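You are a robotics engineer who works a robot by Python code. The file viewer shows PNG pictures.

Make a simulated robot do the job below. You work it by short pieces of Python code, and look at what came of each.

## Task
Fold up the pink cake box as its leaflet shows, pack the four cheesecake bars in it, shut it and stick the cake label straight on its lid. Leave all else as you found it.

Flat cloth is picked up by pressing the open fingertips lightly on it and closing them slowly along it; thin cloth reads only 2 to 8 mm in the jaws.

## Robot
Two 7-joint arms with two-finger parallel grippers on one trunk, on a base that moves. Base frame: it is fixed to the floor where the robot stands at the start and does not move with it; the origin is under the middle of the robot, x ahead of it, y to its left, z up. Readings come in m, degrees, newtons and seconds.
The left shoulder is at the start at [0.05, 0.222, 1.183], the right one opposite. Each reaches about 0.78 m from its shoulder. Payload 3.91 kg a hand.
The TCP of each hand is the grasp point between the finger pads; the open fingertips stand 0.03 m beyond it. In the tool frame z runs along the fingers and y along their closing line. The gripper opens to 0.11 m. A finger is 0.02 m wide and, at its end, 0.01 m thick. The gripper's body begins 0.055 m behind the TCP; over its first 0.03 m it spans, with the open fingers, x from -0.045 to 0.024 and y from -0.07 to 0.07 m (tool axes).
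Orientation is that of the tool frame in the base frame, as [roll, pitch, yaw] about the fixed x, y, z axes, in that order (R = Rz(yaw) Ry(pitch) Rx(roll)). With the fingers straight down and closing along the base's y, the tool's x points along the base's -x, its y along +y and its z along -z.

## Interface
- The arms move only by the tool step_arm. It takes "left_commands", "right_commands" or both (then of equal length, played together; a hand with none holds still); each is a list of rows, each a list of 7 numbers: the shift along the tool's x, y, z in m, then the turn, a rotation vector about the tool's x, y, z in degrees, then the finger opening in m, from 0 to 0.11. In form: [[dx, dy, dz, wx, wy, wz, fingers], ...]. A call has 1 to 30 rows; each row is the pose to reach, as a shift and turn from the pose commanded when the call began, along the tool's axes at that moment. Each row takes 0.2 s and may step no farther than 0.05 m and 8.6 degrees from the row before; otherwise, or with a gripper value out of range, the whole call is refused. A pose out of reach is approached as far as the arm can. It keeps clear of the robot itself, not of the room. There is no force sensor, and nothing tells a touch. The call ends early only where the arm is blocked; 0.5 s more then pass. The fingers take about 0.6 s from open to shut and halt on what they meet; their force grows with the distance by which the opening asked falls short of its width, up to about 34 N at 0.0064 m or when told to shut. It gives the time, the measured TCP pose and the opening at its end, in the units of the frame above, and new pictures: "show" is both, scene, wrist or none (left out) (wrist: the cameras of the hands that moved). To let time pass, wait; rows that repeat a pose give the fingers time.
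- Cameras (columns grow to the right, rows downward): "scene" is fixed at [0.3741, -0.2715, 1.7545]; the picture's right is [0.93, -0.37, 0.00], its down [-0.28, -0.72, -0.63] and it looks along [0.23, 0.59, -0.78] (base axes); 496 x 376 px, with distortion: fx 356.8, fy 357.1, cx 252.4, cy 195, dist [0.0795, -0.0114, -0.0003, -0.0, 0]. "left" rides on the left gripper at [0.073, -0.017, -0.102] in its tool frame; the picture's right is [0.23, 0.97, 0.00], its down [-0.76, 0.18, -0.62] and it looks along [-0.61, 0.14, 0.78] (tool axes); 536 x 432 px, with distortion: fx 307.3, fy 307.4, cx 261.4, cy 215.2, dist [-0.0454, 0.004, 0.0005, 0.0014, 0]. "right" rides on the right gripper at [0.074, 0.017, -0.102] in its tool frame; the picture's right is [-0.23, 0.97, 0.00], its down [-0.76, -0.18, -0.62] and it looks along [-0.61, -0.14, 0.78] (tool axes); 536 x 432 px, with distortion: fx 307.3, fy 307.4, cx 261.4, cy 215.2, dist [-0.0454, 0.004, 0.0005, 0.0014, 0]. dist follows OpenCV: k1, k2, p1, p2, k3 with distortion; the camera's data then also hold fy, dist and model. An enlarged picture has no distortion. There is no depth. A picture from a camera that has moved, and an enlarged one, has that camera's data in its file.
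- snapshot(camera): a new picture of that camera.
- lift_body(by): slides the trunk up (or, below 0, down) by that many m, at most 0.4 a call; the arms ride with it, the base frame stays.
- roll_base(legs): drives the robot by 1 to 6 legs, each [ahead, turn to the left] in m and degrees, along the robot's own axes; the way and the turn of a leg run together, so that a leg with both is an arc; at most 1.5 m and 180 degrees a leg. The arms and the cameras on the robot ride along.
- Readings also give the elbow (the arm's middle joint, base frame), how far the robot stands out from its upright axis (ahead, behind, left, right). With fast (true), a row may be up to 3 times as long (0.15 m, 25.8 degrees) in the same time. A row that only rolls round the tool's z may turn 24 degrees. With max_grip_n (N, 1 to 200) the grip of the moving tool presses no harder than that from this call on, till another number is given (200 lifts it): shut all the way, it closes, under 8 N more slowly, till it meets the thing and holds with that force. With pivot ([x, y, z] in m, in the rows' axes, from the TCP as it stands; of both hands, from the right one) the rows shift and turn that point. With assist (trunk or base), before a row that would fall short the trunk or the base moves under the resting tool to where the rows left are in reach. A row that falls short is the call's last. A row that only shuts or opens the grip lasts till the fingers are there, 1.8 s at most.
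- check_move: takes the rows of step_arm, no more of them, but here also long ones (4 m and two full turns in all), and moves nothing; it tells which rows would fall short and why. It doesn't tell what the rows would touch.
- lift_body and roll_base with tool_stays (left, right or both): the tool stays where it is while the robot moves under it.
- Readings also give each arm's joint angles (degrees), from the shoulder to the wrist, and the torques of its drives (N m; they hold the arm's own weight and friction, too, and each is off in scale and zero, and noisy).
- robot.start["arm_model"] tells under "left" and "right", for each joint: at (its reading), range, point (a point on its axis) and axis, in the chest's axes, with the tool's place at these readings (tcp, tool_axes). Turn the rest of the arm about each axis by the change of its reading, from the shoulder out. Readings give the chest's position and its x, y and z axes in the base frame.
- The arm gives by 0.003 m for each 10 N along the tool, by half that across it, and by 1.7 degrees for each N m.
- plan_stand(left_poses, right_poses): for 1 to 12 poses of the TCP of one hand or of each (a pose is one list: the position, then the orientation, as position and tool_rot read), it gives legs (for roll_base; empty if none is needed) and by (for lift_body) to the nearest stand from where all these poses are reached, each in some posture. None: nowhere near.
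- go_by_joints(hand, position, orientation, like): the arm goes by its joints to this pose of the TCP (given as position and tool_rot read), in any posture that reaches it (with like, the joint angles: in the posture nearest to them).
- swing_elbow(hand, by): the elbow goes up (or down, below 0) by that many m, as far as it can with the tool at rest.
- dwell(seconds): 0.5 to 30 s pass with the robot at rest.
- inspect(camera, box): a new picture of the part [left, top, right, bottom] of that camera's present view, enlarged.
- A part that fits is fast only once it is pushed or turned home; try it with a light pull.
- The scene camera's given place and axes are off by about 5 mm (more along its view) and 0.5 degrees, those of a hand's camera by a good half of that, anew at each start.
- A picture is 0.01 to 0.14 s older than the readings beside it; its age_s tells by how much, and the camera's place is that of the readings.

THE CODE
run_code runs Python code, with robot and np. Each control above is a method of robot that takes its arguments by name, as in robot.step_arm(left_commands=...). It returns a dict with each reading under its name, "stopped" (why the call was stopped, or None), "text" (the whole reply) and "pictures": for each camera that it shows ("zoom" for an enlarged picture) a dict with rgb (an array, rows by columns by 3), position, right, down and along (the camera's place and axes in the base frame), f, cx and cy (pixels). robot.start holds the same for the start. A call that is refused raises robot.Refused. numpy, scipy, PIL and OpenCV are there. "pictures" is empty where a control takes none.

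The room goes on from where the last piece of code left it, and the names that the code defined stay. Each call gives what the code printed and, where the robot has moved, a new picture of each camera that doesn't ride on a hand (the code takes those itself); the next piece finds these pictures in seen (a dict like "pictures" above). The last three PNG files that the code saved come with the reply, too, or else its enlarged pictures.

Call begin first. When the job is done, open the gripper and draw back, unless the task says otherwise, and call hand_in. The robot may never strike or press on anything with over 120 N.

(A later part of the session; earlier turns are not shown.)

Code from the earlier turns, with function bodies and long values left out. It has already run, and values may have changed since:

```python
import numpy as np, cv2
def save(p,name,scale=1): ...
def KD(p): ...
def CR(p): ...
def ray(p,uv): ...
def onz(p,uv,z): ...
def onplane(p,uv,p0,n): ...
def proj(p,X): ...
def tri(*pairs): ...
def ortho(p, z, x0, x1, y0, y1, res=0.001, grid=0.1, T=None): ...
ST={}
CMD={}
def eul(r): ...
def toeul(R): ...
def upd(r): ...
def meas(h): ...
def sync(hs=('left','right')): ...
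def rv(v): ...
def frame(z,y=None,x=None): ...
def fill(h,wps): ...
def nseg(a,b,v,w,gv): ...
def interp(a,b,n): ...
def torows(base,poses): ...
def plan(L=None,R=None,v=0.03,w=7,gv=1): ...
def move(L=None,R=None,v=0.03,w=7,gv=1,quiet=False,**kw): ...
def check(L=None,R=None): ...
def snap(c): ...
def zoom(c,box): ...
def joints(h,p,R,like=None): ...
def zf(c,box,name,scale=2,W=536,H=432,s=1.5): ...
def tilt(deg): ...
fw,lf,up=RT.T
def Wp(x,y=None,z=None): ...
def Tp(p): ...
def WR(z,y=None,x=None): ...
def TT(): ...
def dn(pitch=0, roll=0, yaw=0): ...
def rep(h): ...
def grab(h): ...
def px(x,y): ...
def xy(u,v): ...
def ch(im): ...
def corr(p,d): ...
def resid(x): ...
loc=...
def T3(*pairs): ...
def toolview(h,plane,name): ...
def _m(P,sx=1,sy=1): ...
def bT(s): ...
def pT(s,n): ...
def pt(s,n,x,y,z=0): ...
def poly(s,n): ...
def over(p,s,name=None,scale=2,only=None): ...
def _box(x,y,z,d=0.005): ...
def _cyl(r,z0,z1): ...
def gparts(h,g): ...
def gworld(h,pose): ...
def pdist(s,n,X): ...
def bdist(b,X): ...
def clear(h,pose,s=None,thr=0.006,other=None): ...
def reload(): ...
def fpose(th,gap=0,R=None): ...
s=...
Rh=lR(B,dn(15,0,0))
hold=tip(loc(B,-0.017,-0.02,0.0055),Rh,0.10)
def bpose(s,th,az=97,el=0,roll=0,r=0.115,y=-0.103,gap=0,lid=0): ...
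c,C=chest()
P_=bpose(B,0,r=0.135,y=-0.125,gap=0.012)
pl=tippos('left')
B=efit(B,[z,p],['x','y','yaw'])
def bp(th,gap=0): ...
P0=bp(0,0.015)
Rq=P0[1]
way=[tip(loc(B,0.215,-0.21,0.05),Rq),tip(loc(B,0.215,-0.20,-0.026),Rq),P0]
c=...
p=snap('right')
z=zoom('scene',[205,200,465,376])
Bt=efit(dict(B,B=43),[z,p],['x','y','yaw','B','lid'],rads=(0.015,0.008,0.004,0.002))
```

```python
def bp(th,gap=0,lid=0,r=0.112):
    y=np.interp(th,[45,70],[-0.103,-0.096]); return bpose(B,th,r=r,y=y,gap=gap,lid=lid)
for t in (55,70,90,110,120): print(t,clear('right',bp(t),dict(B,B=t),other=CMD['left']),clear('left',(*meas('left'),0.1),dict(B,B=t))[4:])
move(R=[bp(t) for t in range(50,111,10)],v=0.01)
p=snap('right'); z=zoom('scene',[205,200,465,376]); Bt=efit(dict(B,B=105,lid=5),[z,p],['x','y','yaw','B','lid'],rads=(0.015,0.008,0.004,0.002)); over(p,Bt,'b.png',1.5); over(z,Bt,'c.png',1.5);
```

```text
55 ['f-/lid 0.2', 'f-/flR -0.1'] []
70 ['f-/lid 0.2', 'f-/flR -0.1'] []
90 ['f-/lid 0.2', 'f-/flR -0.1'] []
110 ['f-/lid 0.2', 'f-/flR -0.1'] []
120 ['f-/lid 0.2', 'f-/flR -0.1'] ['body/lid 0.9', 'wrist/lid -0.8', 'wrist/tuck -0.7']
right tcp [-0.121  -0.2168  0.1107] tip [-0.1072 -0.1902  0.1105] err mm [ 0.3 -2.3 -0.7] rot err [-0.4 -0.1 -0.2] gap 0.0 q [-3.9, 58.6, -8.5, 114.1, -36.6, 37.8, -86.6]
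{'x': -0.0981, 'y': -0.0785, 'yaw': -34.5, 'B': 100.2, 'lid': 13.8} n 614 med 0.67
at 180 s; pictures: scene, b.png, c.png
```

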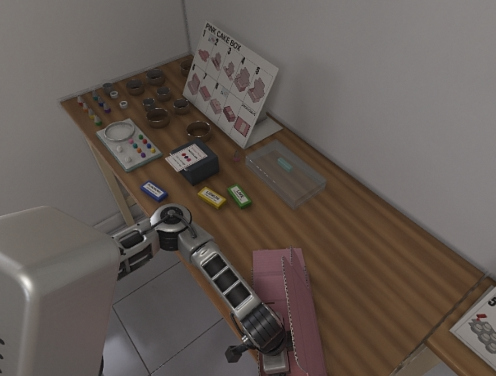

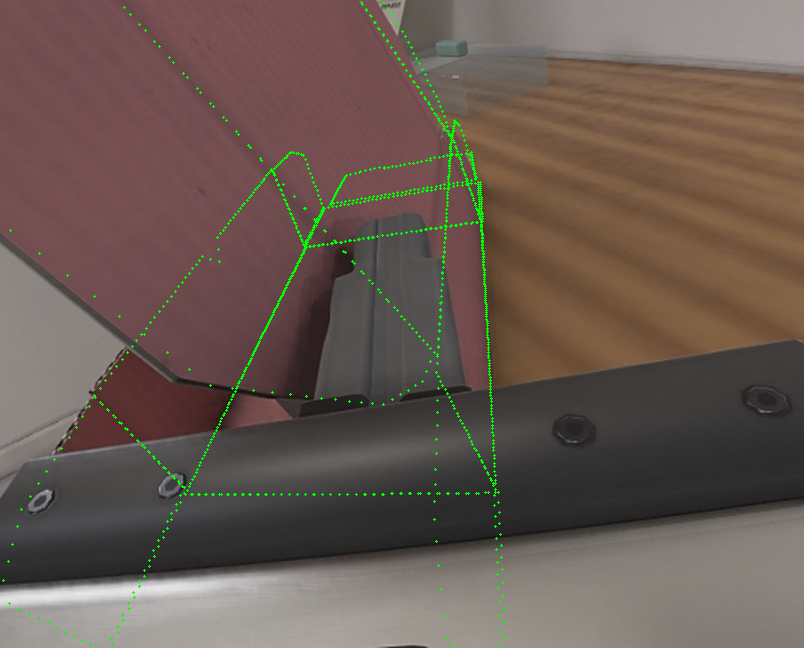

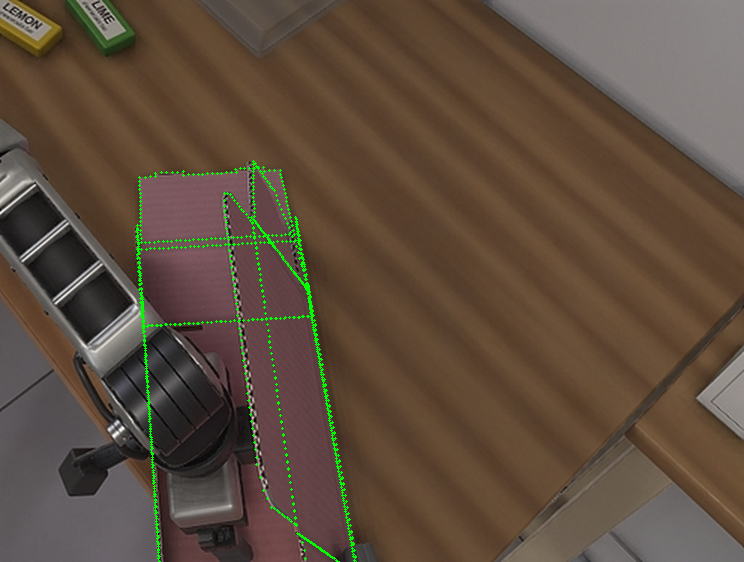

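```python
B.update({k:Bt[k] for k in ('x','y','yaw')})
move(R=[bp(t) for t in range(100,49,-10)],v=0.015); rest()
p=snap('right'); z=zoom('scene',[205,200,465,376]); Bt=efit(dict(B,B=62,lid=0),[z,p],['x','y','yaw','B','lid'],rads=(0.015,0.008,0.004,0.002)); over(p,Bt,'b.png',1.5); over(z,Bt,'c.png',1.5)
def wp(s,th,az=125,el=10,r=0.058,y=-0.092,gap=0):
    return push(dict(s,B=th),'B',(0.076+r,y),lR(s,hz(az,el)),gap=gap)
for az,el in [(125,0),(130,10),(135,10)]:
  for th in (62,75,90,110,135):
    P_=wp(B,th,az,el); print(az,el,th,Tp(P_[0]+0.03*P_[1][:,2]),clear('right',P_,dict(B,B=th,lid=min(0,112-th))))
  iks('right',*wp(B,62,az,el,gap=0.01)[:2],n=8)
```

```text
right tcp [-0.036  -0.2806  0.0762] tip [-0.0223 -0.2539  0.0761] err mm [ 1.4 -1.  -0.6] rot err [-0.3  0.   0.3] gap 0.0 q [16.5, 50.3, -16.6, 83.7, -38.1, 57.1, -90.2]
{'x': -0.0974, 'y': -0.0768, 'yaw': -34.4, 'B': 60.1, 'lid': 2.3} n 975 med 0.74
125 0 62 [-0.0551 -0.2196  0.046 ] ['f-/B 0.2']
125 0 75 [-0.0654 -0.2125  0.0541] ['f-/B 0.2']
125 0 90 [-0.0794 -0.2029  0.0592] ['f-/B 0.2', 'f-/lid 4.6']
125 0 110 [-0.0939 -0.1929  0.0601] ['f-/B 0.2']
125 0 135 [-0.1127 -0.18    0.0526] ['f-/B 0.2', 'body/eBR 1.0', 'body/sR 5.4']
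   [  42.   43.  -44.   54.  -32.   90. -102.] margin 25 elbow [-0.33 -0.43  0.11]
   [  34.   31.  -11.   54.  122. -100.   88.] margin 15 elbow [-0.33 -0.39  0.07]
130 10 62 [-0.0547 -0.2198  0.0457] ['f-/B 0.2']
130 10 75 [-0.065  -0.2128  0.0539] ['f-/B 0.2']
130 10 90 [-0.0789 -0.2032  0.0592] ['f-/B 0.2', 'f-/lid 4.8']
130 10 110 [-0.0952 -0.192   0.0595] ['f-/B 0.2', 'f-/lid 5.8']
130 10 135 [-0.1135 -0.1795  0.0517] ['f+/B 5.9', 'f-/B 0.2']
   [  50.   45.  -53.   55.  -36.   91. -100.] margin 24 elbow [-0.31 -0.44  0.14]
   [ 41.  37. -26.  55. 124. -99.  87.] margin 16 elbow [-0.31 -0.41  0.1 ]
135 10 62 [-0.0551 -0.2196  0.046 ] ['f-/B 0.2']
135 10 75 [-0.0653 -0.2125  0.054 ] ['f-/B 0.2']
135 10 90 [-0.0793 -0.2029  0.0592] ['f-/B 0.2', 'f-/lid 4.8']
135 10 110 [-0.0957 -0.1917  0.0593] ['f-/B 0.2', 'f-/lid 5.7']
135 10 135 [-0.1138 -0.1792  0.0513] ['f+/B 5.4', 'f-/B 0.2']
   [  56.   42.  -60.   47.  -34.   97. -104.] margin 18 elbow [-0.29 -0.42  0.15]
   [  47.   35.  -32.   47.  125. -104.   83.] margin 11 elbow [-0.29 -0.4   0.11]
at 184 s; pictures: scene, b.png, c.png
```

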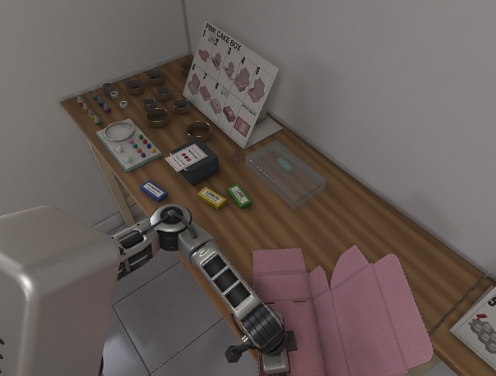

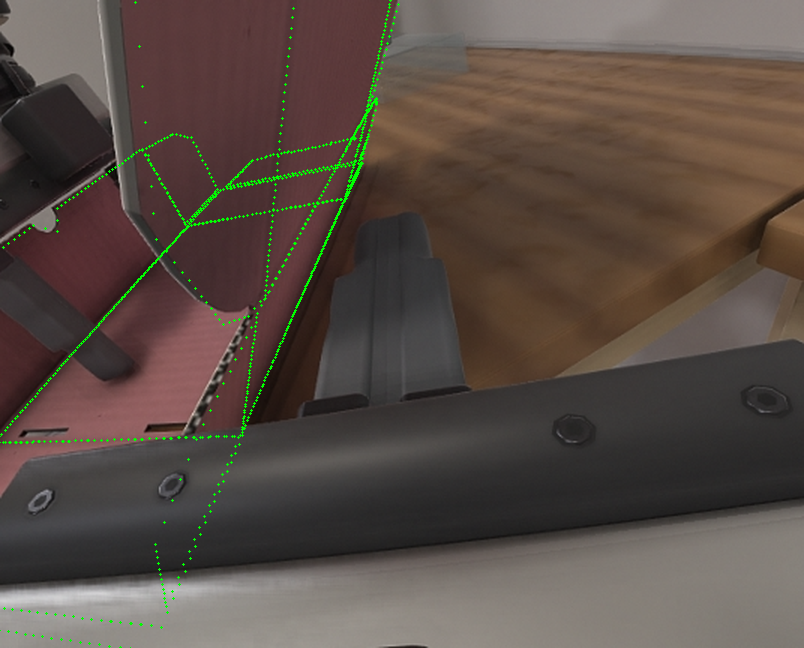

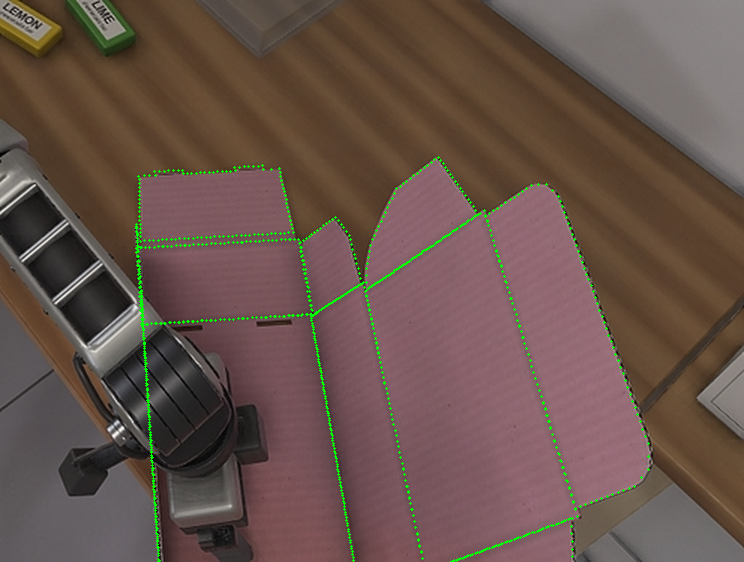

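```python
def w2(th,gap=0): return wp(B,th,130,10,gap=gap)
way=[w2(55,0.012)]
for p in plan(R=way,v=0.01,w=5)['right']:
    c=clear('right',p,dict(B,B=60,lid=2),thr=0.005)
    if c: print(Tp(p[0]),c)
move(R=way,v=0.015)
move(R=[w2(t) for t in range(60,131,10)],v=0.008); rep('left')
p=snap('right'); z=zoom('scene',[205,200,465,376]); Bt=efit(dict(B,B=124,lid=-10),[z,p],['x','y','yaw','B','lid'],rads=(0.015,0.008,0.004,0.002)); over(p,Bt,'b.png',1.5); over(z,Bt,'c.png',1.5);
```

```text
right tcp [-0.0379 -0.2589  0.0357] tip [-0.0408 -0.2295  0.0304] err mm [ 1.3 -1.  -2.9] rot err [-0.2  0.2 -0. ] gap 0.0 q [45.2, 38.5, -35.3, 49.9, -50.6, 97.4, -97.4]
right tcp [-0.1038 -0.2155  0.0594] tip [-0.1062 -0.1861  0.054 ] err mm [ 3.4 -4.2  0.1] rot err [-0.4 -0.2 -0.7] gap 0.0 q [29.1, 48.8, -30.5, 82.7, -46.2, 81.3, -87.9]
left tcp [-0.1285 -0.0814  0.0344] tip [-0.1221 -0.0858  0.0054] err mm [-0.9  1.2  5.4] rot err [ 0.1 -0.1 -0.5] gap 0.0994 q [83.0, 9.0, -92.5, 98.2, -109.8, 78.9, -123.9]
{'x': -0.0985, 'y': -0.0788, 'yaw': -35.1, 'B': 118.5, 'lid': -2.6} n 810 med 0.60
at 189 s; pictures: scene, b.png, c.png
```

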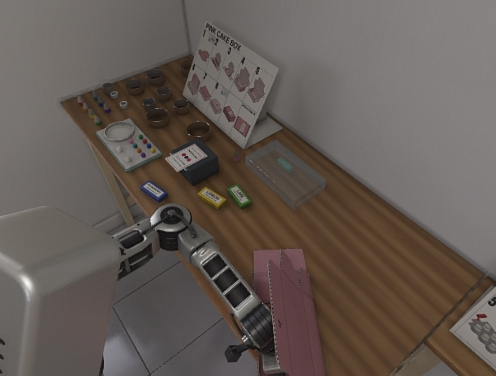

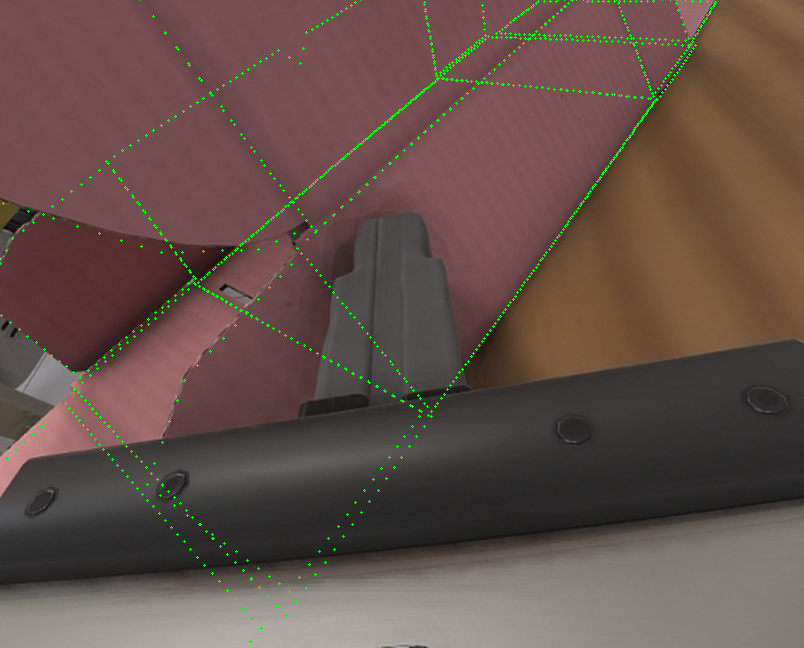

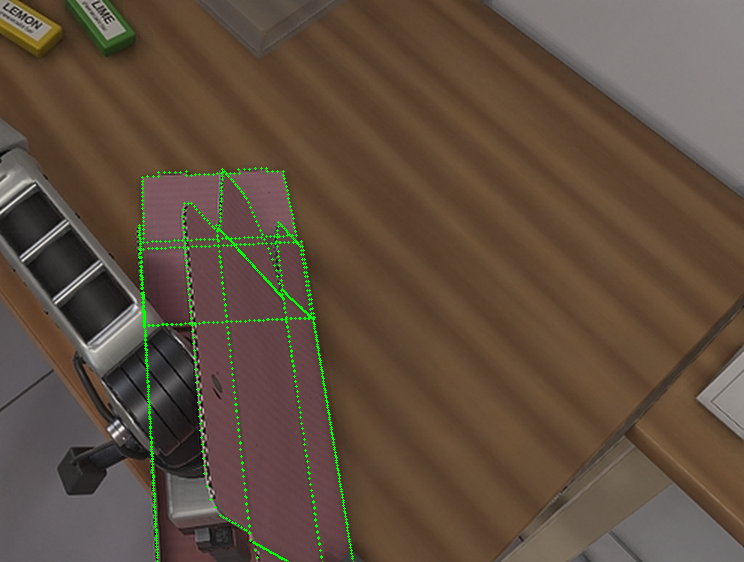

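```python
B.update({k:Bt[k] for k in ('x','y','yaw')})
for t in (135,140):
    print(clear('right',w2(t),dict(B,B=t-9,lid=116-t+9)))
    move(R=[w2(t)],v=0.004)
    p=snap('right'); z=zoom('scene',[205,200,465,376]); Bt=efit(dict(Bt,B=Bt['B']+4,lid=Bt['lid']-5),[z,p],['x','y','yaw','B','lid'])
over(p,Bt,'b.png',1.5); over(z,Bt,'c.png',1.5);
```

```text
['f+/B -0.5', 'f-/B -1.0', 'f-/lid 1.9', 'f-/eBR 3.0']
right tcp [-0.1093 -0.2142  0.0573] tip [-0.1113 -0.1848  0.0519] err mm [ 3.3 -5.2  0.4] rot err [-0.3 -0.6 -0.9] gap 0.0 q [27.2, 49.7, -29.9, 85.0, -46.0, 79.4, -88.1]
{'x': -0.0994, 'y': -0.0783, 'yaw': -35.8, 'B': 122.1, 'lid': -8.0} n 862 med 0.62
['f+/B -0.9', 'f-/B -0.9', 'f-/lid 3.0', 'f-/eBR 2.5']
right tcp [-0.1115 -0.2115  0.0555] tip [-0.1134 -0.1821  0.0501] err mm [ 4.6 -4.9  1.4] rot err [-0.2 -0.7 -0.9] gap 0.0 q [26.4, 49.8, -29.7, 85.7, -46.0, 78.8, -88.4]
{'x': -0.0993, 'y': -0.0784, 'yaw': -35.8, 'B': 125.4, 'lid': -12.8} n 856 med 0.49
at 191 s; pictures: scene, b.png, c.png
```

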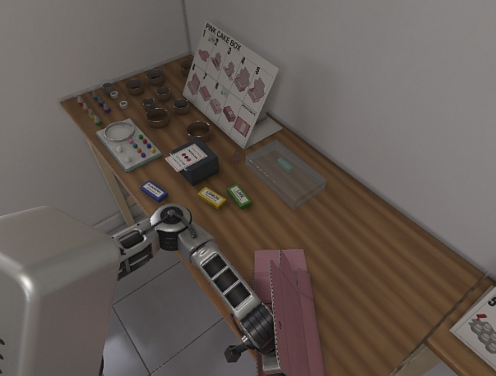

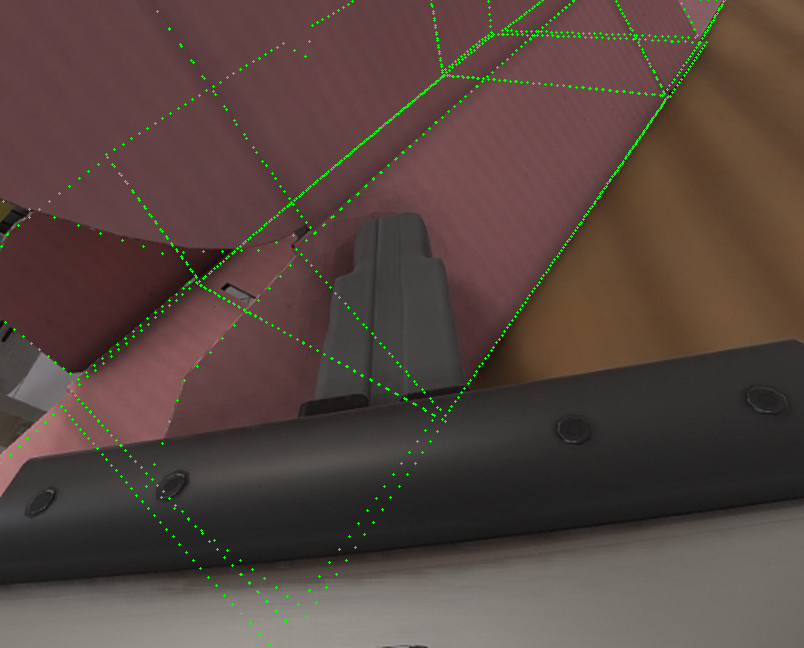

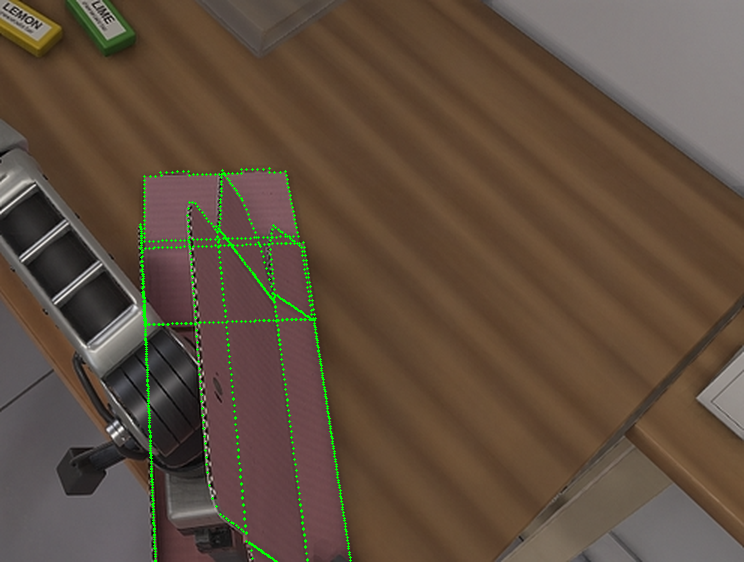

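```python
print(ST['right_joint torques'])
B.update({k:Bt[k] for k in ('x','y','yaw')})
move(R=[w2(t) for t in range(130,69,-10)],v=0.012); rest();print(ST['right_joint torques'])
p=snap('right'); z=zoom('scene',[205,200,465,376]); Bt=efit(dict(B,B=84,lid=-2),[z,p],['x','y','yaw','B','lid'],rads=(0.015,0.008,0.004,0.002)); over(p,Bt,'b.png',1.5); over(z,Bt,'c.png',1.5);
```

```text
[6.49, 2.32, -0.04, 5.85, 0.59, 1.77, 0.0]
right tcp [-0.0626 -0.2482  0.0553] tip [-0.0648 -0.2188  0.05  ] err mm [ 0.4 -2.3 -1. ] rot err [-0.2 -0.2  0.1] gap 0.0 q [37.7, 44.2, -32.0, 66.0, -47.8, 90.1, -91.5]
[11.44, 6.03, 4.19, 3.93, 0.94, -0.11, -0.09]
{'x': -0.1005, 'y': -0.0778, 'yaw': -36.0, 'B': 85.1, 'lid': -0.2} n 935 med 0.77
at 193 s; pictures: scene, b.png, c.png
```

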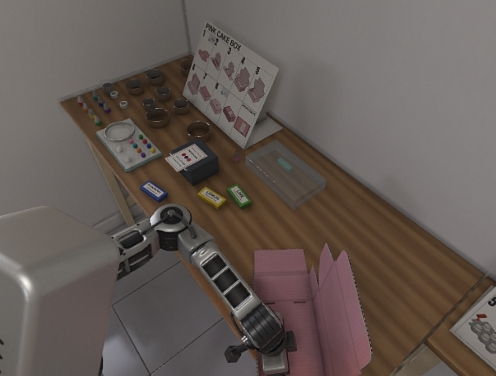

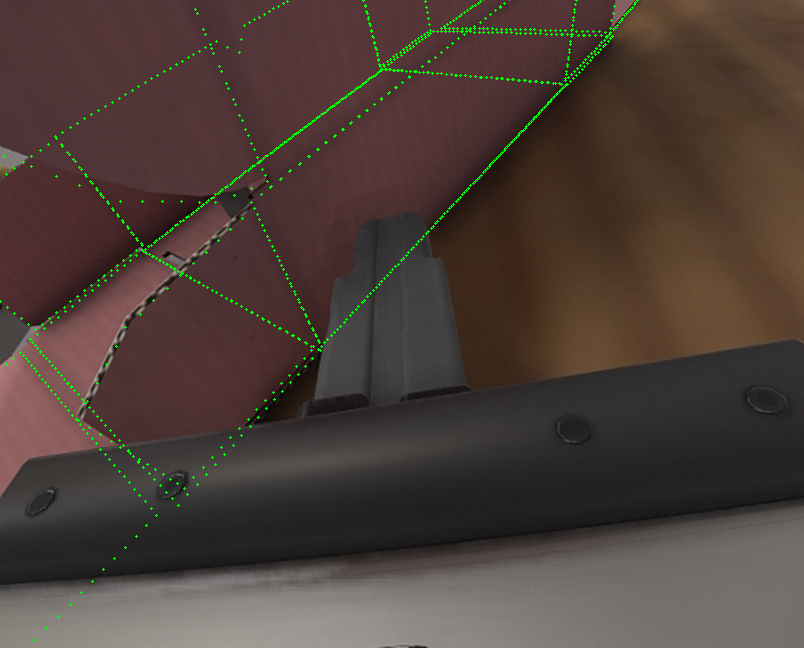

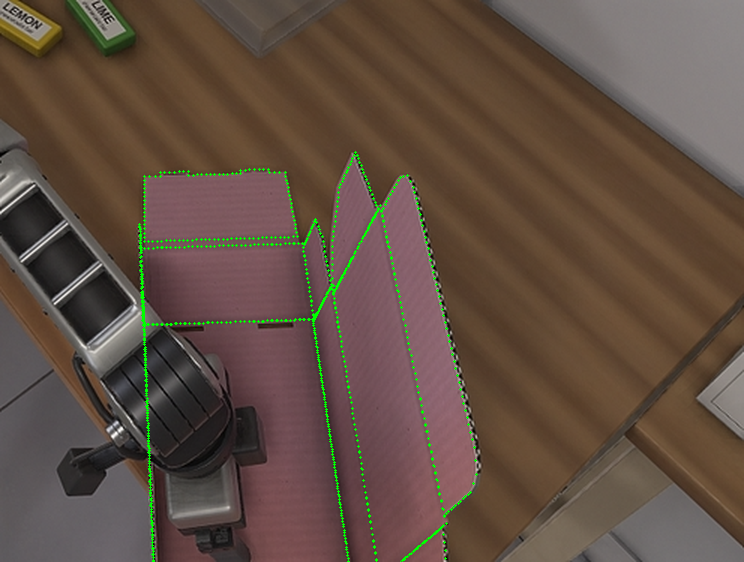

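```python
move(R=[w2(t) for t in [80,90,100,110,120,130,137,143]],v=0.008)
p=snap('right'); z=zoom('scene',[205,200,465,376]); Bt=efit(dict(B,B=129,lid=-17),[z,p],['x','y','yaw','B','lid'])
move(R=[w2(t) for t in range(130,69,-10)],v=0.012); rest()
p=snap('right'); z=zoom('scene',[205,200,465,376]); Bt=efit(dict(Bt,B=88,lid=-2),[z,p],['x','y','yaw','B','lid']); over(z,Bt,'c.png',1.5);
```

```text
right tcp [-0.1154 -0.2107  0.0544] tip [-0.1169 -0.1812  0.0492] err mm [ 4.9 -6.1  2.2] rot err [ 0.1 -0.7 -1.1] gap 0.0 q [24.7, 50.3, -28.8, 87.3, -45.9, 77.3, -88.3]
{'x': -0.1007, 'y': -0.078, 'yaw': -36.7, 'B': 126.1, 'lid': -14.3} n 854 med 0.61
right tcp [-0.0625 -0.2465  0.0553] tip [-0.0646 -0.217   0.0499] err mm [ 0.5 -0.6 -1. ] rot err [-0.3 -0.2 -0.1] gap 0.0 q [37.6, 44.0, -31.8, 66.2, -48.1, 90.0, -91.4]
{'x': -0.1011, 'y': -0.0773, 'yaw': -36.9, 'B': 91.0, 'lid': -8.4} n 767 med 0.75
at 199 s; pictures: scene, c.png
```

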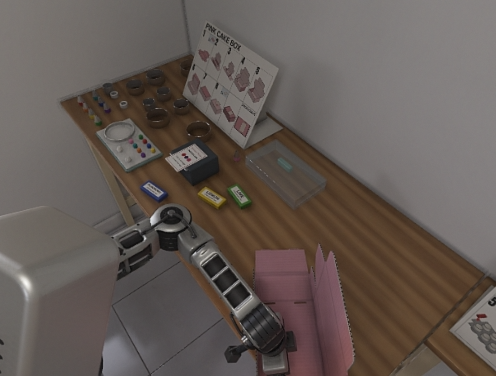

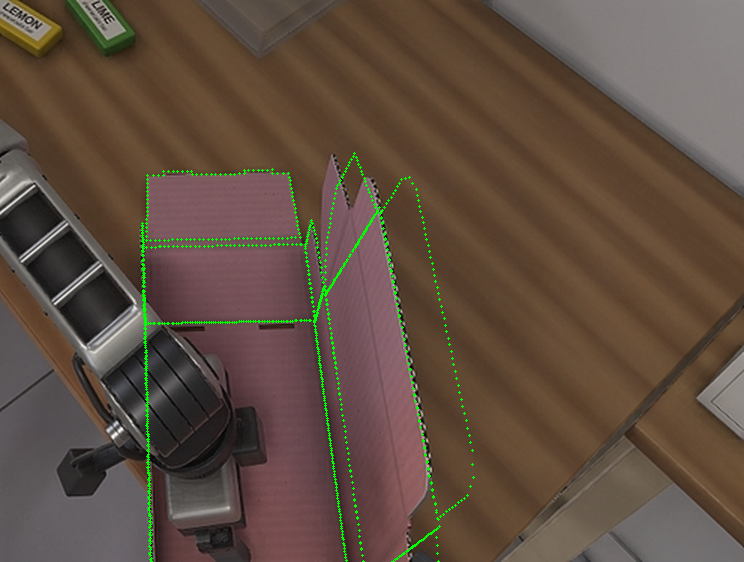

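```python
rest(2)
p=snap('right'); z=zoom('scene',[205,200,465,376]); Bt=efit(dict(Bt,B=91,lid=0),[z,p],['x','y','yaw','B','lid']); over(z,Bt,'c.png',1.5); over(p,Bt,'b.png',1.5);
```

```text
{'x': -0.101, 'y': -0.0776, 'yaw': -36.9, 'B': 97.1, 'lid': -9.8} n 918 med 0.89
at 201 s; pictures: scene, c.png, b.png
```

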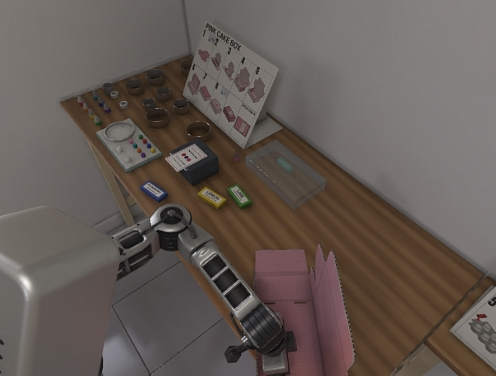

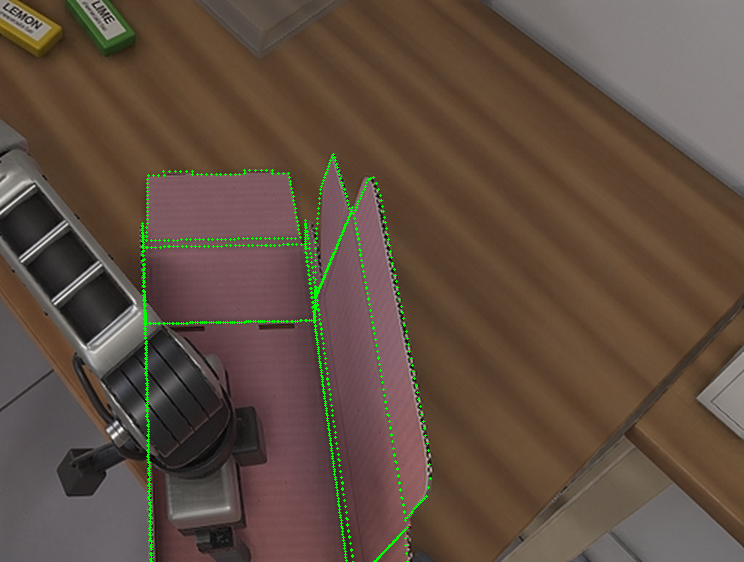

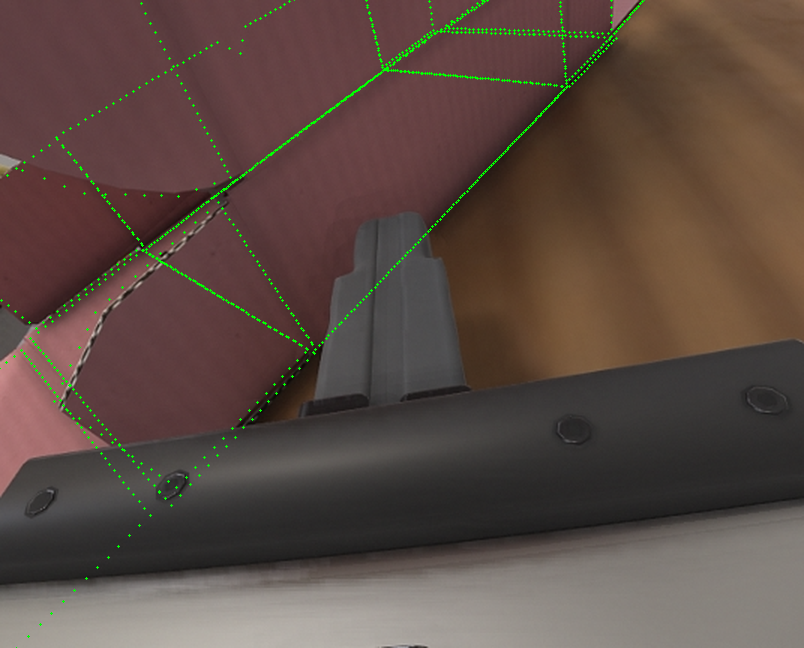

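```python
B=dict(Bt)
Rv=lR(B,hz(90,5))
way=[tip(loc(B,0.16,-0.16,0.07),CMD['right'][1]),tip(loc(B,0.13,-0.26,0.08),lR(B,hz(105,5))),tip(loc(B,0.04,-0.27,0.07),Rv)]
check(R=way); move(R=way)
p=snap('right'); z=zoom('scene',[205,200,465,376]); Bt=efit(dict(B,B=94,lid=-5),[z,p],['x','y','yaw','B','lid','F','flR','eBR','eFR']); over(p,Bt,'b.png',2); save(p,'a.png',2)
```

```text
every row is in reach
right tcp [-0.2474 -0.3428  0.0709] tip [-0.2296 -0.3189  0.0681] err mm [ 1.4 -1.3 -1.7] rot err [-0.5  0.   0.1] gap 0.0 q [-57.9, 47.2, 39.7, 117.4, -30.0, 55.4, -99.9]
{'x': -0.0978, 'y': -0.0783, 'yaw': -36.1, 'B': 92.9, 'lid': -2.8, 'F': 86.9, 'flR': 3.1, 'eBR': 0.6, 'eFR': -1.8} n 1299 med 0.69
at 203 s; pictures: scene, b.png, a.png
```

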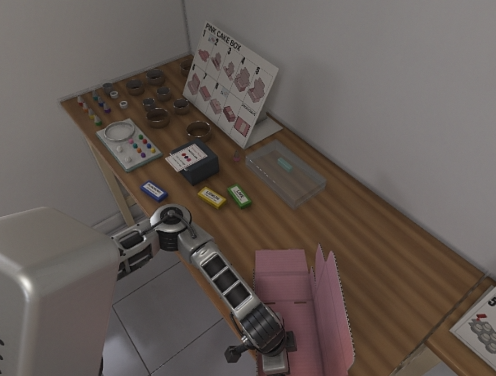

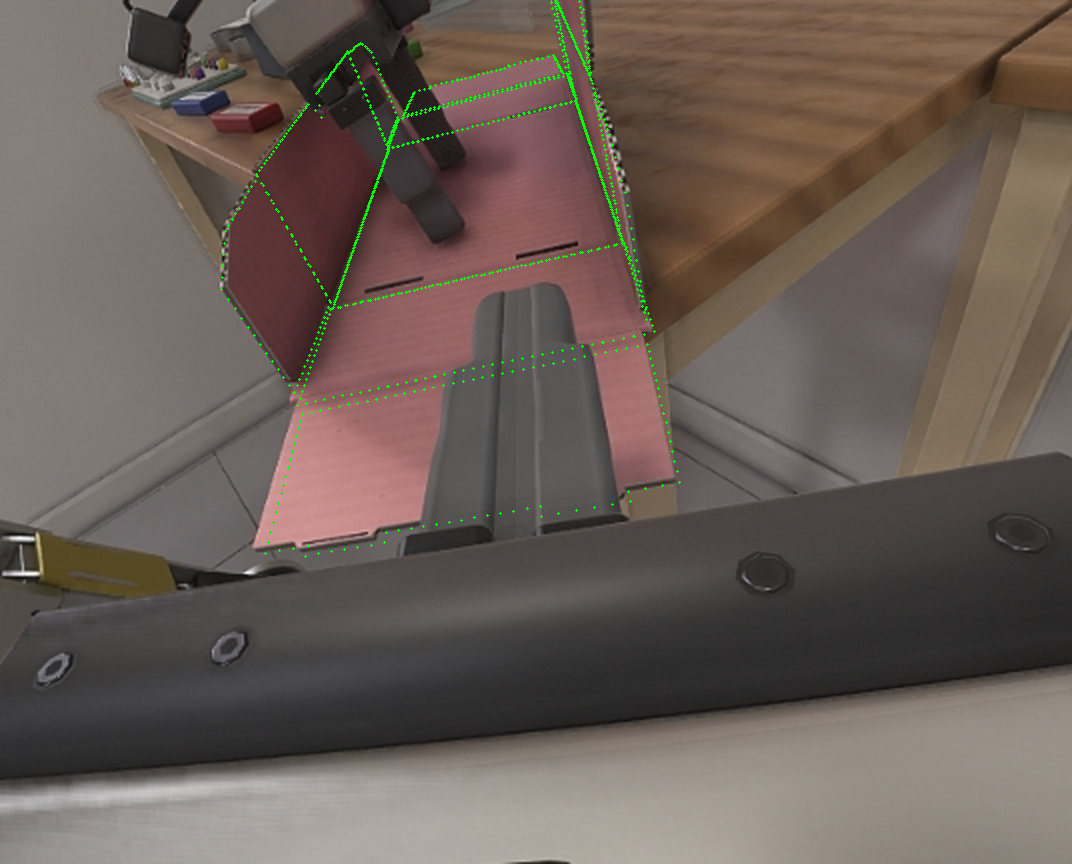

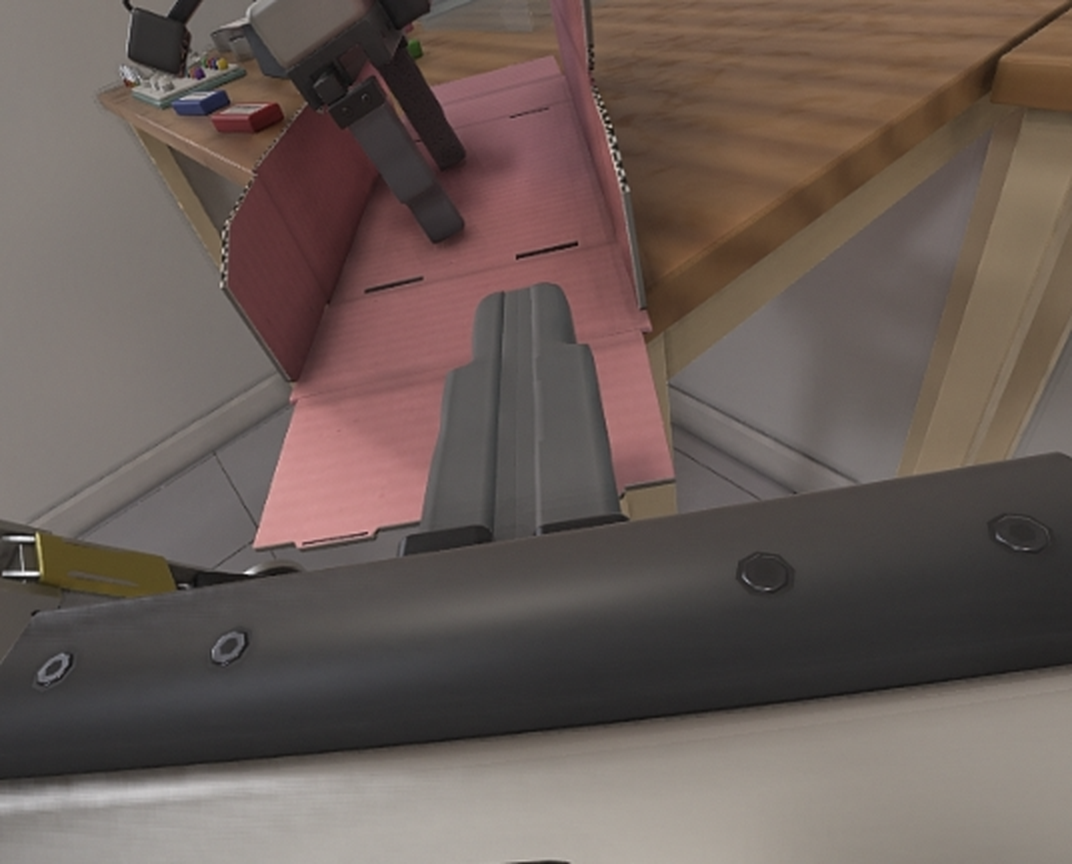

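```python
s=open('/workdir/b.py').read().replace("s.get('z',0)+0.0012]","s.get('z',0)+0.0018]"); open('/workdir/b.py','w').write(s); reload()
B=dict(Bt,eBR=0,eFR=0)
Rh=lR(B,dn(0,0,0))
move(L=[tip(loc(B,-0.017,-0.02,0.015),CMD['left'][1]),tip(loc(B,-0.01,0.015,0.02),Rh,0.08)],v=0.015); resync('left')
p=snap('right'); z=zoom('scene',[205,200,465,376]); B=efit(B,[z,p],['x','y','yaw','B','lid','F'])
move(L=[tip(loc(B,-0.01,0.015,0.006),Rh,0.08),tip(loc(B,-0.01,0.015,-0.002),Rh,0.08)],v=0.006)
def ear(s,n,th,gap=0,r=0.056,h=0.038):
    sx=1 if n[1]=='B' else -1; sy=1 if n[2]=='L' else -1
    az=-sy*(90+sx*np.interp(th,[0,60,120],[22,10,-5]))
    return push(dict(s,**{n:th}),n,(sx*(0.076+h),sy*(0.1155+r)),lR(s,hz(az,15)),gap=gap)
for n,s_ in (('eBR',B),('eFR',dict(B,eBR=82))):
    for th in (-15,0,30,60,90,110,125):
        P_=ear(s_,n,th); print(n,th,Tp(P_[0]+0.03*P_[1][:,2]),clear('right',P_,dict(s_,**{n:th}),other=CMD['left']))
    check(R=[ear(s_,n,th) for th in (-15,0,30,60,90,110,125)])
```

```text
left tcp [-0.0979 -0.0599  0.0509] tip [-0.0979 -0.0601  0.0209] err mm [-0.8  0.4  0.9] rot err [-0.4  0.  -0.3] gap 0.08 q [85.6, 5.4, -89.8, 81.0, -94.2, 88.8, -141.0]
{'x': -0.0979, 'y': -0.0782, 'yaw': -36.1, 'B': 93.4, 'lid': -3.4, 'F': 88.3} n 1426 med 0.62
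left tcp [-0.0972 -0.0592  0.0339] tip [-0.0973 -0.0591  0.0039] err mm [-0.   1.   5.9] rot err [0.2 0.3 0.1] gap 0.08 q [84.0, 4.8, -91.0, 79.3, -95.3, 87.7, -141.3]
eBR -15 [-0.1154 -0.2715  0.0413] ['f-/eBR 0.2']
eBR 0 [-0.1301 -0.2669  0.0404] ['f-/eBR 0.2']
eBR 30 [-0.1534 -0.2468  0.0386] ['f-/eBR 0.2']
eBR 60 [-0.1626 -0.2161  0.0371] ['f+/eBR 3.8', 'f-/eBR 0.2']
eBR 90 [-0.154  -0.1856  0.0364] ['f+/eBR 0.2', 'f-/eBR 0.7']
eBR 110 [-0.1434 -0.1726  0.0365] ['f+/eBR 0.2', 'f-/eBR 3.4']
eBR 125 [-0.133  -0.1651  0.0367] ['f+/eBR 0.2', 'f-/eBR 5.4']
every row is in reach
eFR -15 [-0.2795 -0.1518  0.039 ] ['f+/eFR 0.2']
eFR 0 [-0.2711 -0.1642  0.0394] ['f+/eFR 0.2']
eFR 30 [-0.2448 -0.1807  0.0403] ['f+/eFR 0.2']
eFR 60 [-0.2124 -0.1804  0.0411] ['f+/eFR 0.2', 'f-/eFR 3.8']
eFR 90 [-0.1855 -0.1627  0.0414] ['f+/eFR 0.7', 'f-/eFR 0.2']
eFR 110 [-0.1763 -0.1482  0.0414] ['f+/eFR 3.4', 'f-/eFR 0.2']
eFR 125 [-0.1724 -0.1358  0.0413] ['f+/eFR 5.4', 'f-/eFR 0.2']
right hand would fall short: row 1, 2, 3 (row 1: joint 4 at its end (1 is at the shoulder); short by 0.067 m and 9.0 degrees; another posture of the arm reaches the last pose; with assist the robot looks for a place from which the rows are in reach)
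at 207 s; pictures: scene, 270_zoom.png
```

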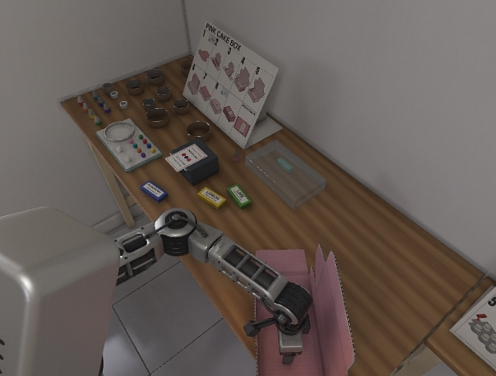

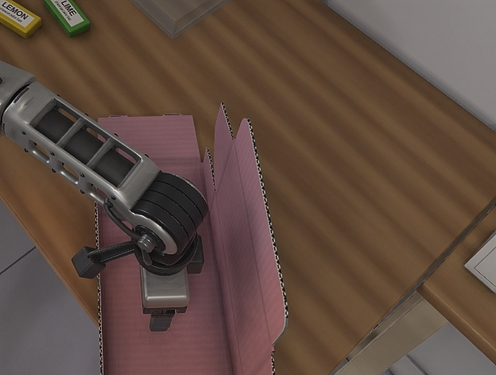

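```python
def pathclear(h,way,s,thr=0.005,other=None):
    bad=0
    for p in plan(**{h[0].upper():way},v=0.01,w=5)[h]:
        c=clear(h,p,s,thr=thr,other=other)
        if c: print('  near',Tp(p[0]+0.03*p[1][:,2]),c); bad+=1
    return bad
E0=ear(B,'eBR',-15)
way=[tip(loc(B,0.10,-0.23,0.05),E0[1]),E0]
assert not pathclear('right',way,B)
move(R=way)
move(R=[ear(B,'eBR',t) for t in range(0,61,10)],v=0.01)
p=snap('right'); over(p,dict(B,eBR=58),'a.png',1.5)
move(R=[ear(B,'eBR',t) for t in list(range(70,121,10))+[125]],v=0.01)
p=snap('right'); Bt=efit(dict(B,eBR=120),[p],['eBR','B']); over(p,Bt,'b.png',1.5)
move(R=[ear(B,'eBR',t) for t in range(110,49,-15)],v=0.012); rest()
p=snap('right'); Bt=efit(dict(B,eBR=80),[p],['eBR','B'],rads=(0.012,0.008,0.004,0.002)); over(p,Bt,'c.png',1.5);
```

```text
right tcp [-0.1235 -0.301   0.0473] tip [-0.1163 -0.2729  0.0395] err mm [-1.1 -1.4 -1.7] rot err [-0.1 -0.2 -0.2] gap 0.0 q [6.0, 64.0, -15.3, 92.0, -39.7, 66.3, -91.1]
right tcp [-0.1745 -0.2451  0.0436] tip [-0.1616 -0.2192  0.0357] err mm [ 0.9 -2.9 -1.3] rot err [-0.3 -0.1 -0.4] gap 0.0 q [-25.7, 69.6, 0.6, 117.7, -36.9, 36.0, -92.1]
right tcp [-0.1513 -0.1882  0.0401] tip [-0.1323 -0.1664  0.0322] err mm [ 0.7 -1.3 -4.4] rot err [-0.3  0.   0. ] gap 0.0 q [0.6, 73.6, -35.3, 127.8, -49.0, 0.9, -76.6]
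{'eBR': 122.6, 'B': 90.9} n 345 med 0.47
right tcp [-0.1717 -0.2556  0.0436] tip [-0.1598 -0.2292  0.0357] err mm [ 1.7 -2.2 -1.7] rot err [-0.2 -0.  -0.1] gap 0.0 q [-24.1, 68.7, 1.2, 114.7, -37.4, 41.4, -91.8]
{'eBR': 78.5, 'B': 90.9} n 359 med 0.89
at 218 s; pictures: scene, a.png, b.png, c.png
```

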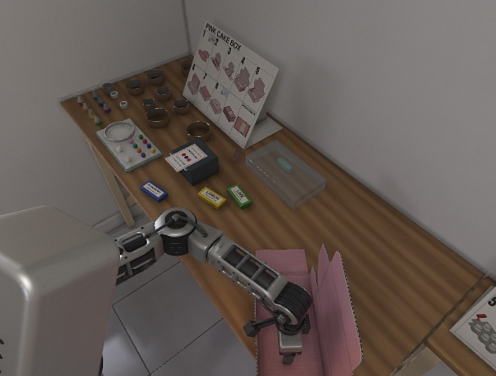

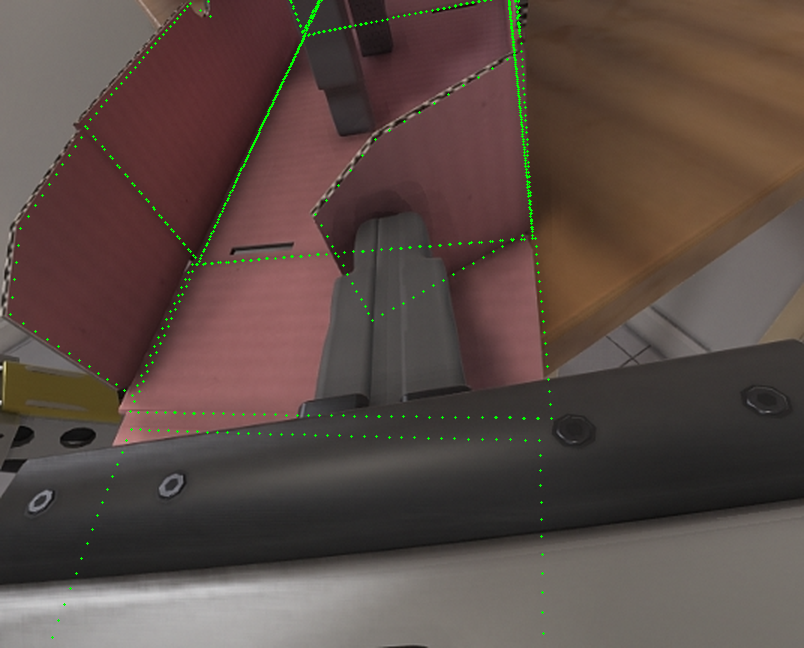

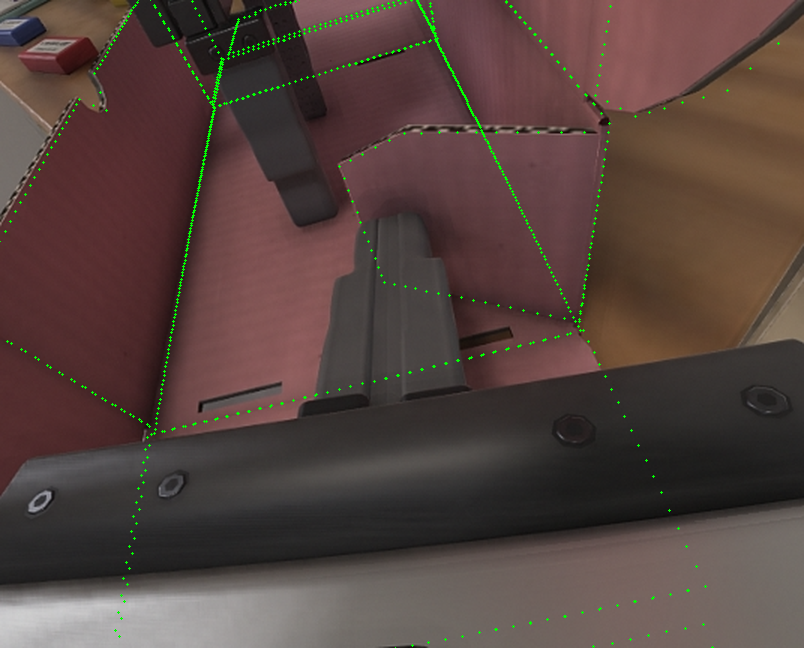

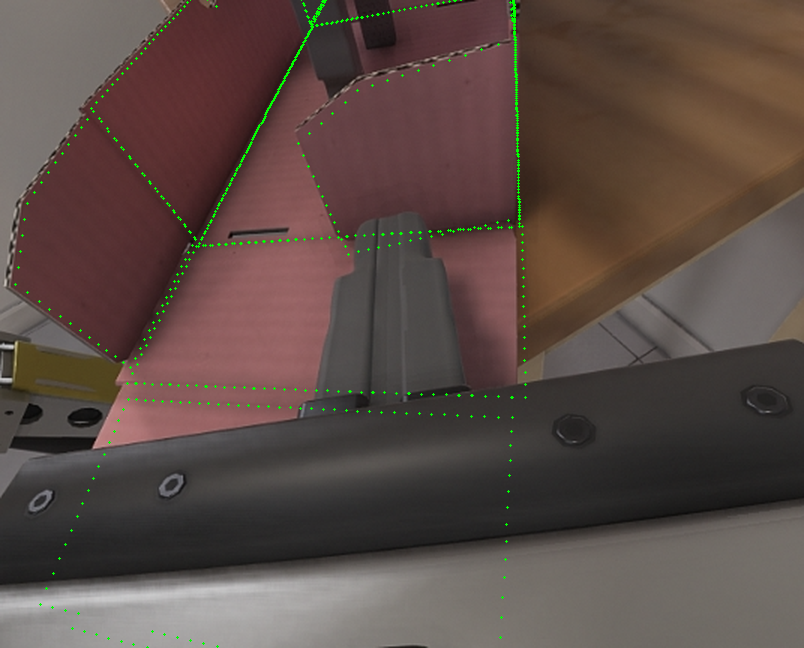

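```python
z=zoom('scene',[205,200,465,376]); Bt=efit(dict(Bt,B=89),[z,p],['x','y','yaw','B','lid','F','eBR','eFR']); over(z,Bt,'a.png',1.5)
B=dict(Bt)
def ear(s,n,th,gap=0,r=0.056,h=0.04,a0=22,el=15):
    sx=1 if n[1]=='B' else -1; sy=1 if n[2]=='L' else -1
    az=-sy*(90+sx*np.interp(th,[0,60,120],[a0,min(a0,10),-5]))
    return push(dict(s,**{n:th}),n,(sx*(0.076+h),sy*(0.1155+r)),lR(s,hz(az,el)),gap=gap)
for a0,el in ((2,10),(8,8)):
    E0=ear(B,'eFR',-14,a0=a0,el=el)
    way=[tip(loc(B,0.0,-0.215,0.05),lR(B,hz(90,el))),tip(loc(B,-0.10,-0.21,0.045),E0[1]),E0]
    print(pathclear('right',way,B))
    check(R=way+[ear(B,'eFR',th,a0=a0,el=el) for th in (0,30,60,90,110,125)])
    for th in (0,30,60,90,125): print(th,clear('right',ear(B,'eFR',th,a0=a0,el=el),dict(B,eFR=th),other=CMD['left']))
```

```text
{'x': -0.0993, 'y': -0.0791, 'yaw': -36.3, 'B': 89.9, 'lid': -2.2, 'F': 88.8, 'eBR': 81.7, 'eFR': -2.6} n 933 med 0.53
0
every row is in reach
0 ['f+/eFR 0.2']
30 ['f+/eFR 0.2']
60 ['f+/eFR 0.2', 'f-/eFR 5.1']
90 ['f+/eFR 0.2', 'f-/eFR 0.5']
125 ['f+/eFR 5.4', 'f-/eFR 0.2']
0
every row is in reach
0 ['f+/eFR 0.2']
30 ['f+/eFR 0.2']
60 ['f+/eFR 0.2', 'f-/eFR 4.1']
90 ['f+/eFR 0.5', 'f-/eFR 0.2']
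125 ['f+/eFR 5.4', 'f-/eFR 0.2']
at 218 s; pictures: scene, a.png
```

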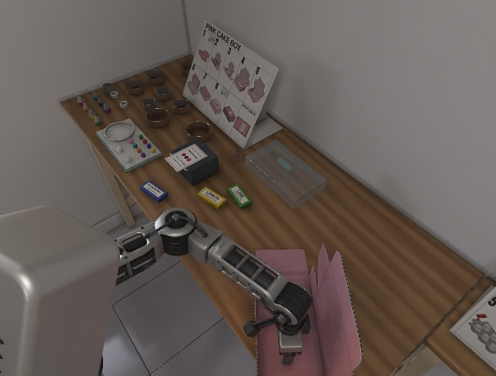

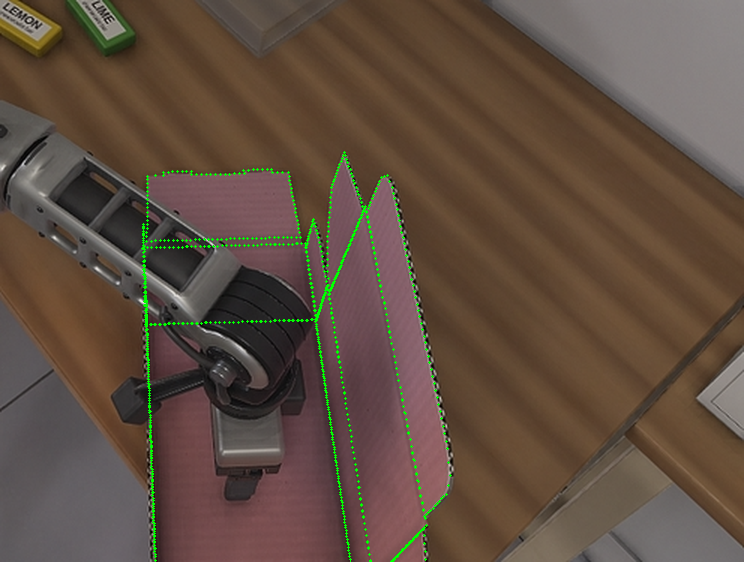

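```python
kw=dict(a0=8,el=9,h=0.044)
move(R=way)
move(R=[ear(B,'eFR',t,**kw) for t in list(range(0,121,10))+[126]],v=0.01)
p=snap('right'); Bt=efit(dict(B,eFR=122),[p],['eFR','F']); over(p,Bt,'b.png',1.5)
move(R=[ear(B,'eFR',t,**kw) for t in range(110,64,-15)]+[tip(loc(B,-0.01,-0.2,0.07),lR(B,hz(90,15)))],v=0.012); rest()
p=snap('right'); Bt=efit(dict(B,eFR=80),[p],['eFR','F','eBR','B'],rads=(0.012,0.008,0.004,0.002)); over(p,Bt,'c.png',1.5); save(p,'a.png',1.5)
```

```text
right tcp [-0.3004 -0.1771  0.0421] tip [-0.2797 -0.1558  0.0379] err mm [ 0.4 -2.2 -3.4] rot err [-0.4 -0.3 -0. ] gap 0.0 q [-58.0, 14.7, 15.6, 143.8, -78.0, 42.7, -85.6]
right tcp [-0.1877 -0.1623  0.0493] tip [-0.1723 -0.137   0.0445] err mm [ 1.4 -2.1 -2.2] rot err [-0.3 -0.2  0.1] gap 0.0 q [-21.7, 33.6, 3.2, 128.8, -83.6, 45.6, -62.2]
{'eFR': 121.4, 'F': 90.7} n 445 med 0.64
right tcp [-0.2425 -0.2594  0.0758] tip [-0.2252 -0.2362  0.0679] err mm [ 0.3 -1.6 -2. ] rot err [-0.4 -0.2 -0.3] gap 0.0 q [-43.9, 35.2, 33.6, 135.3, -69.5, 53.8, -65.4]
{'eFR': 80.5, 'F': 88.4, 'eBR': 81.7, 'B': 89.7} n 442 med 0.63
at 229 s; pictures: scene, b.png, c.png, a.png
```

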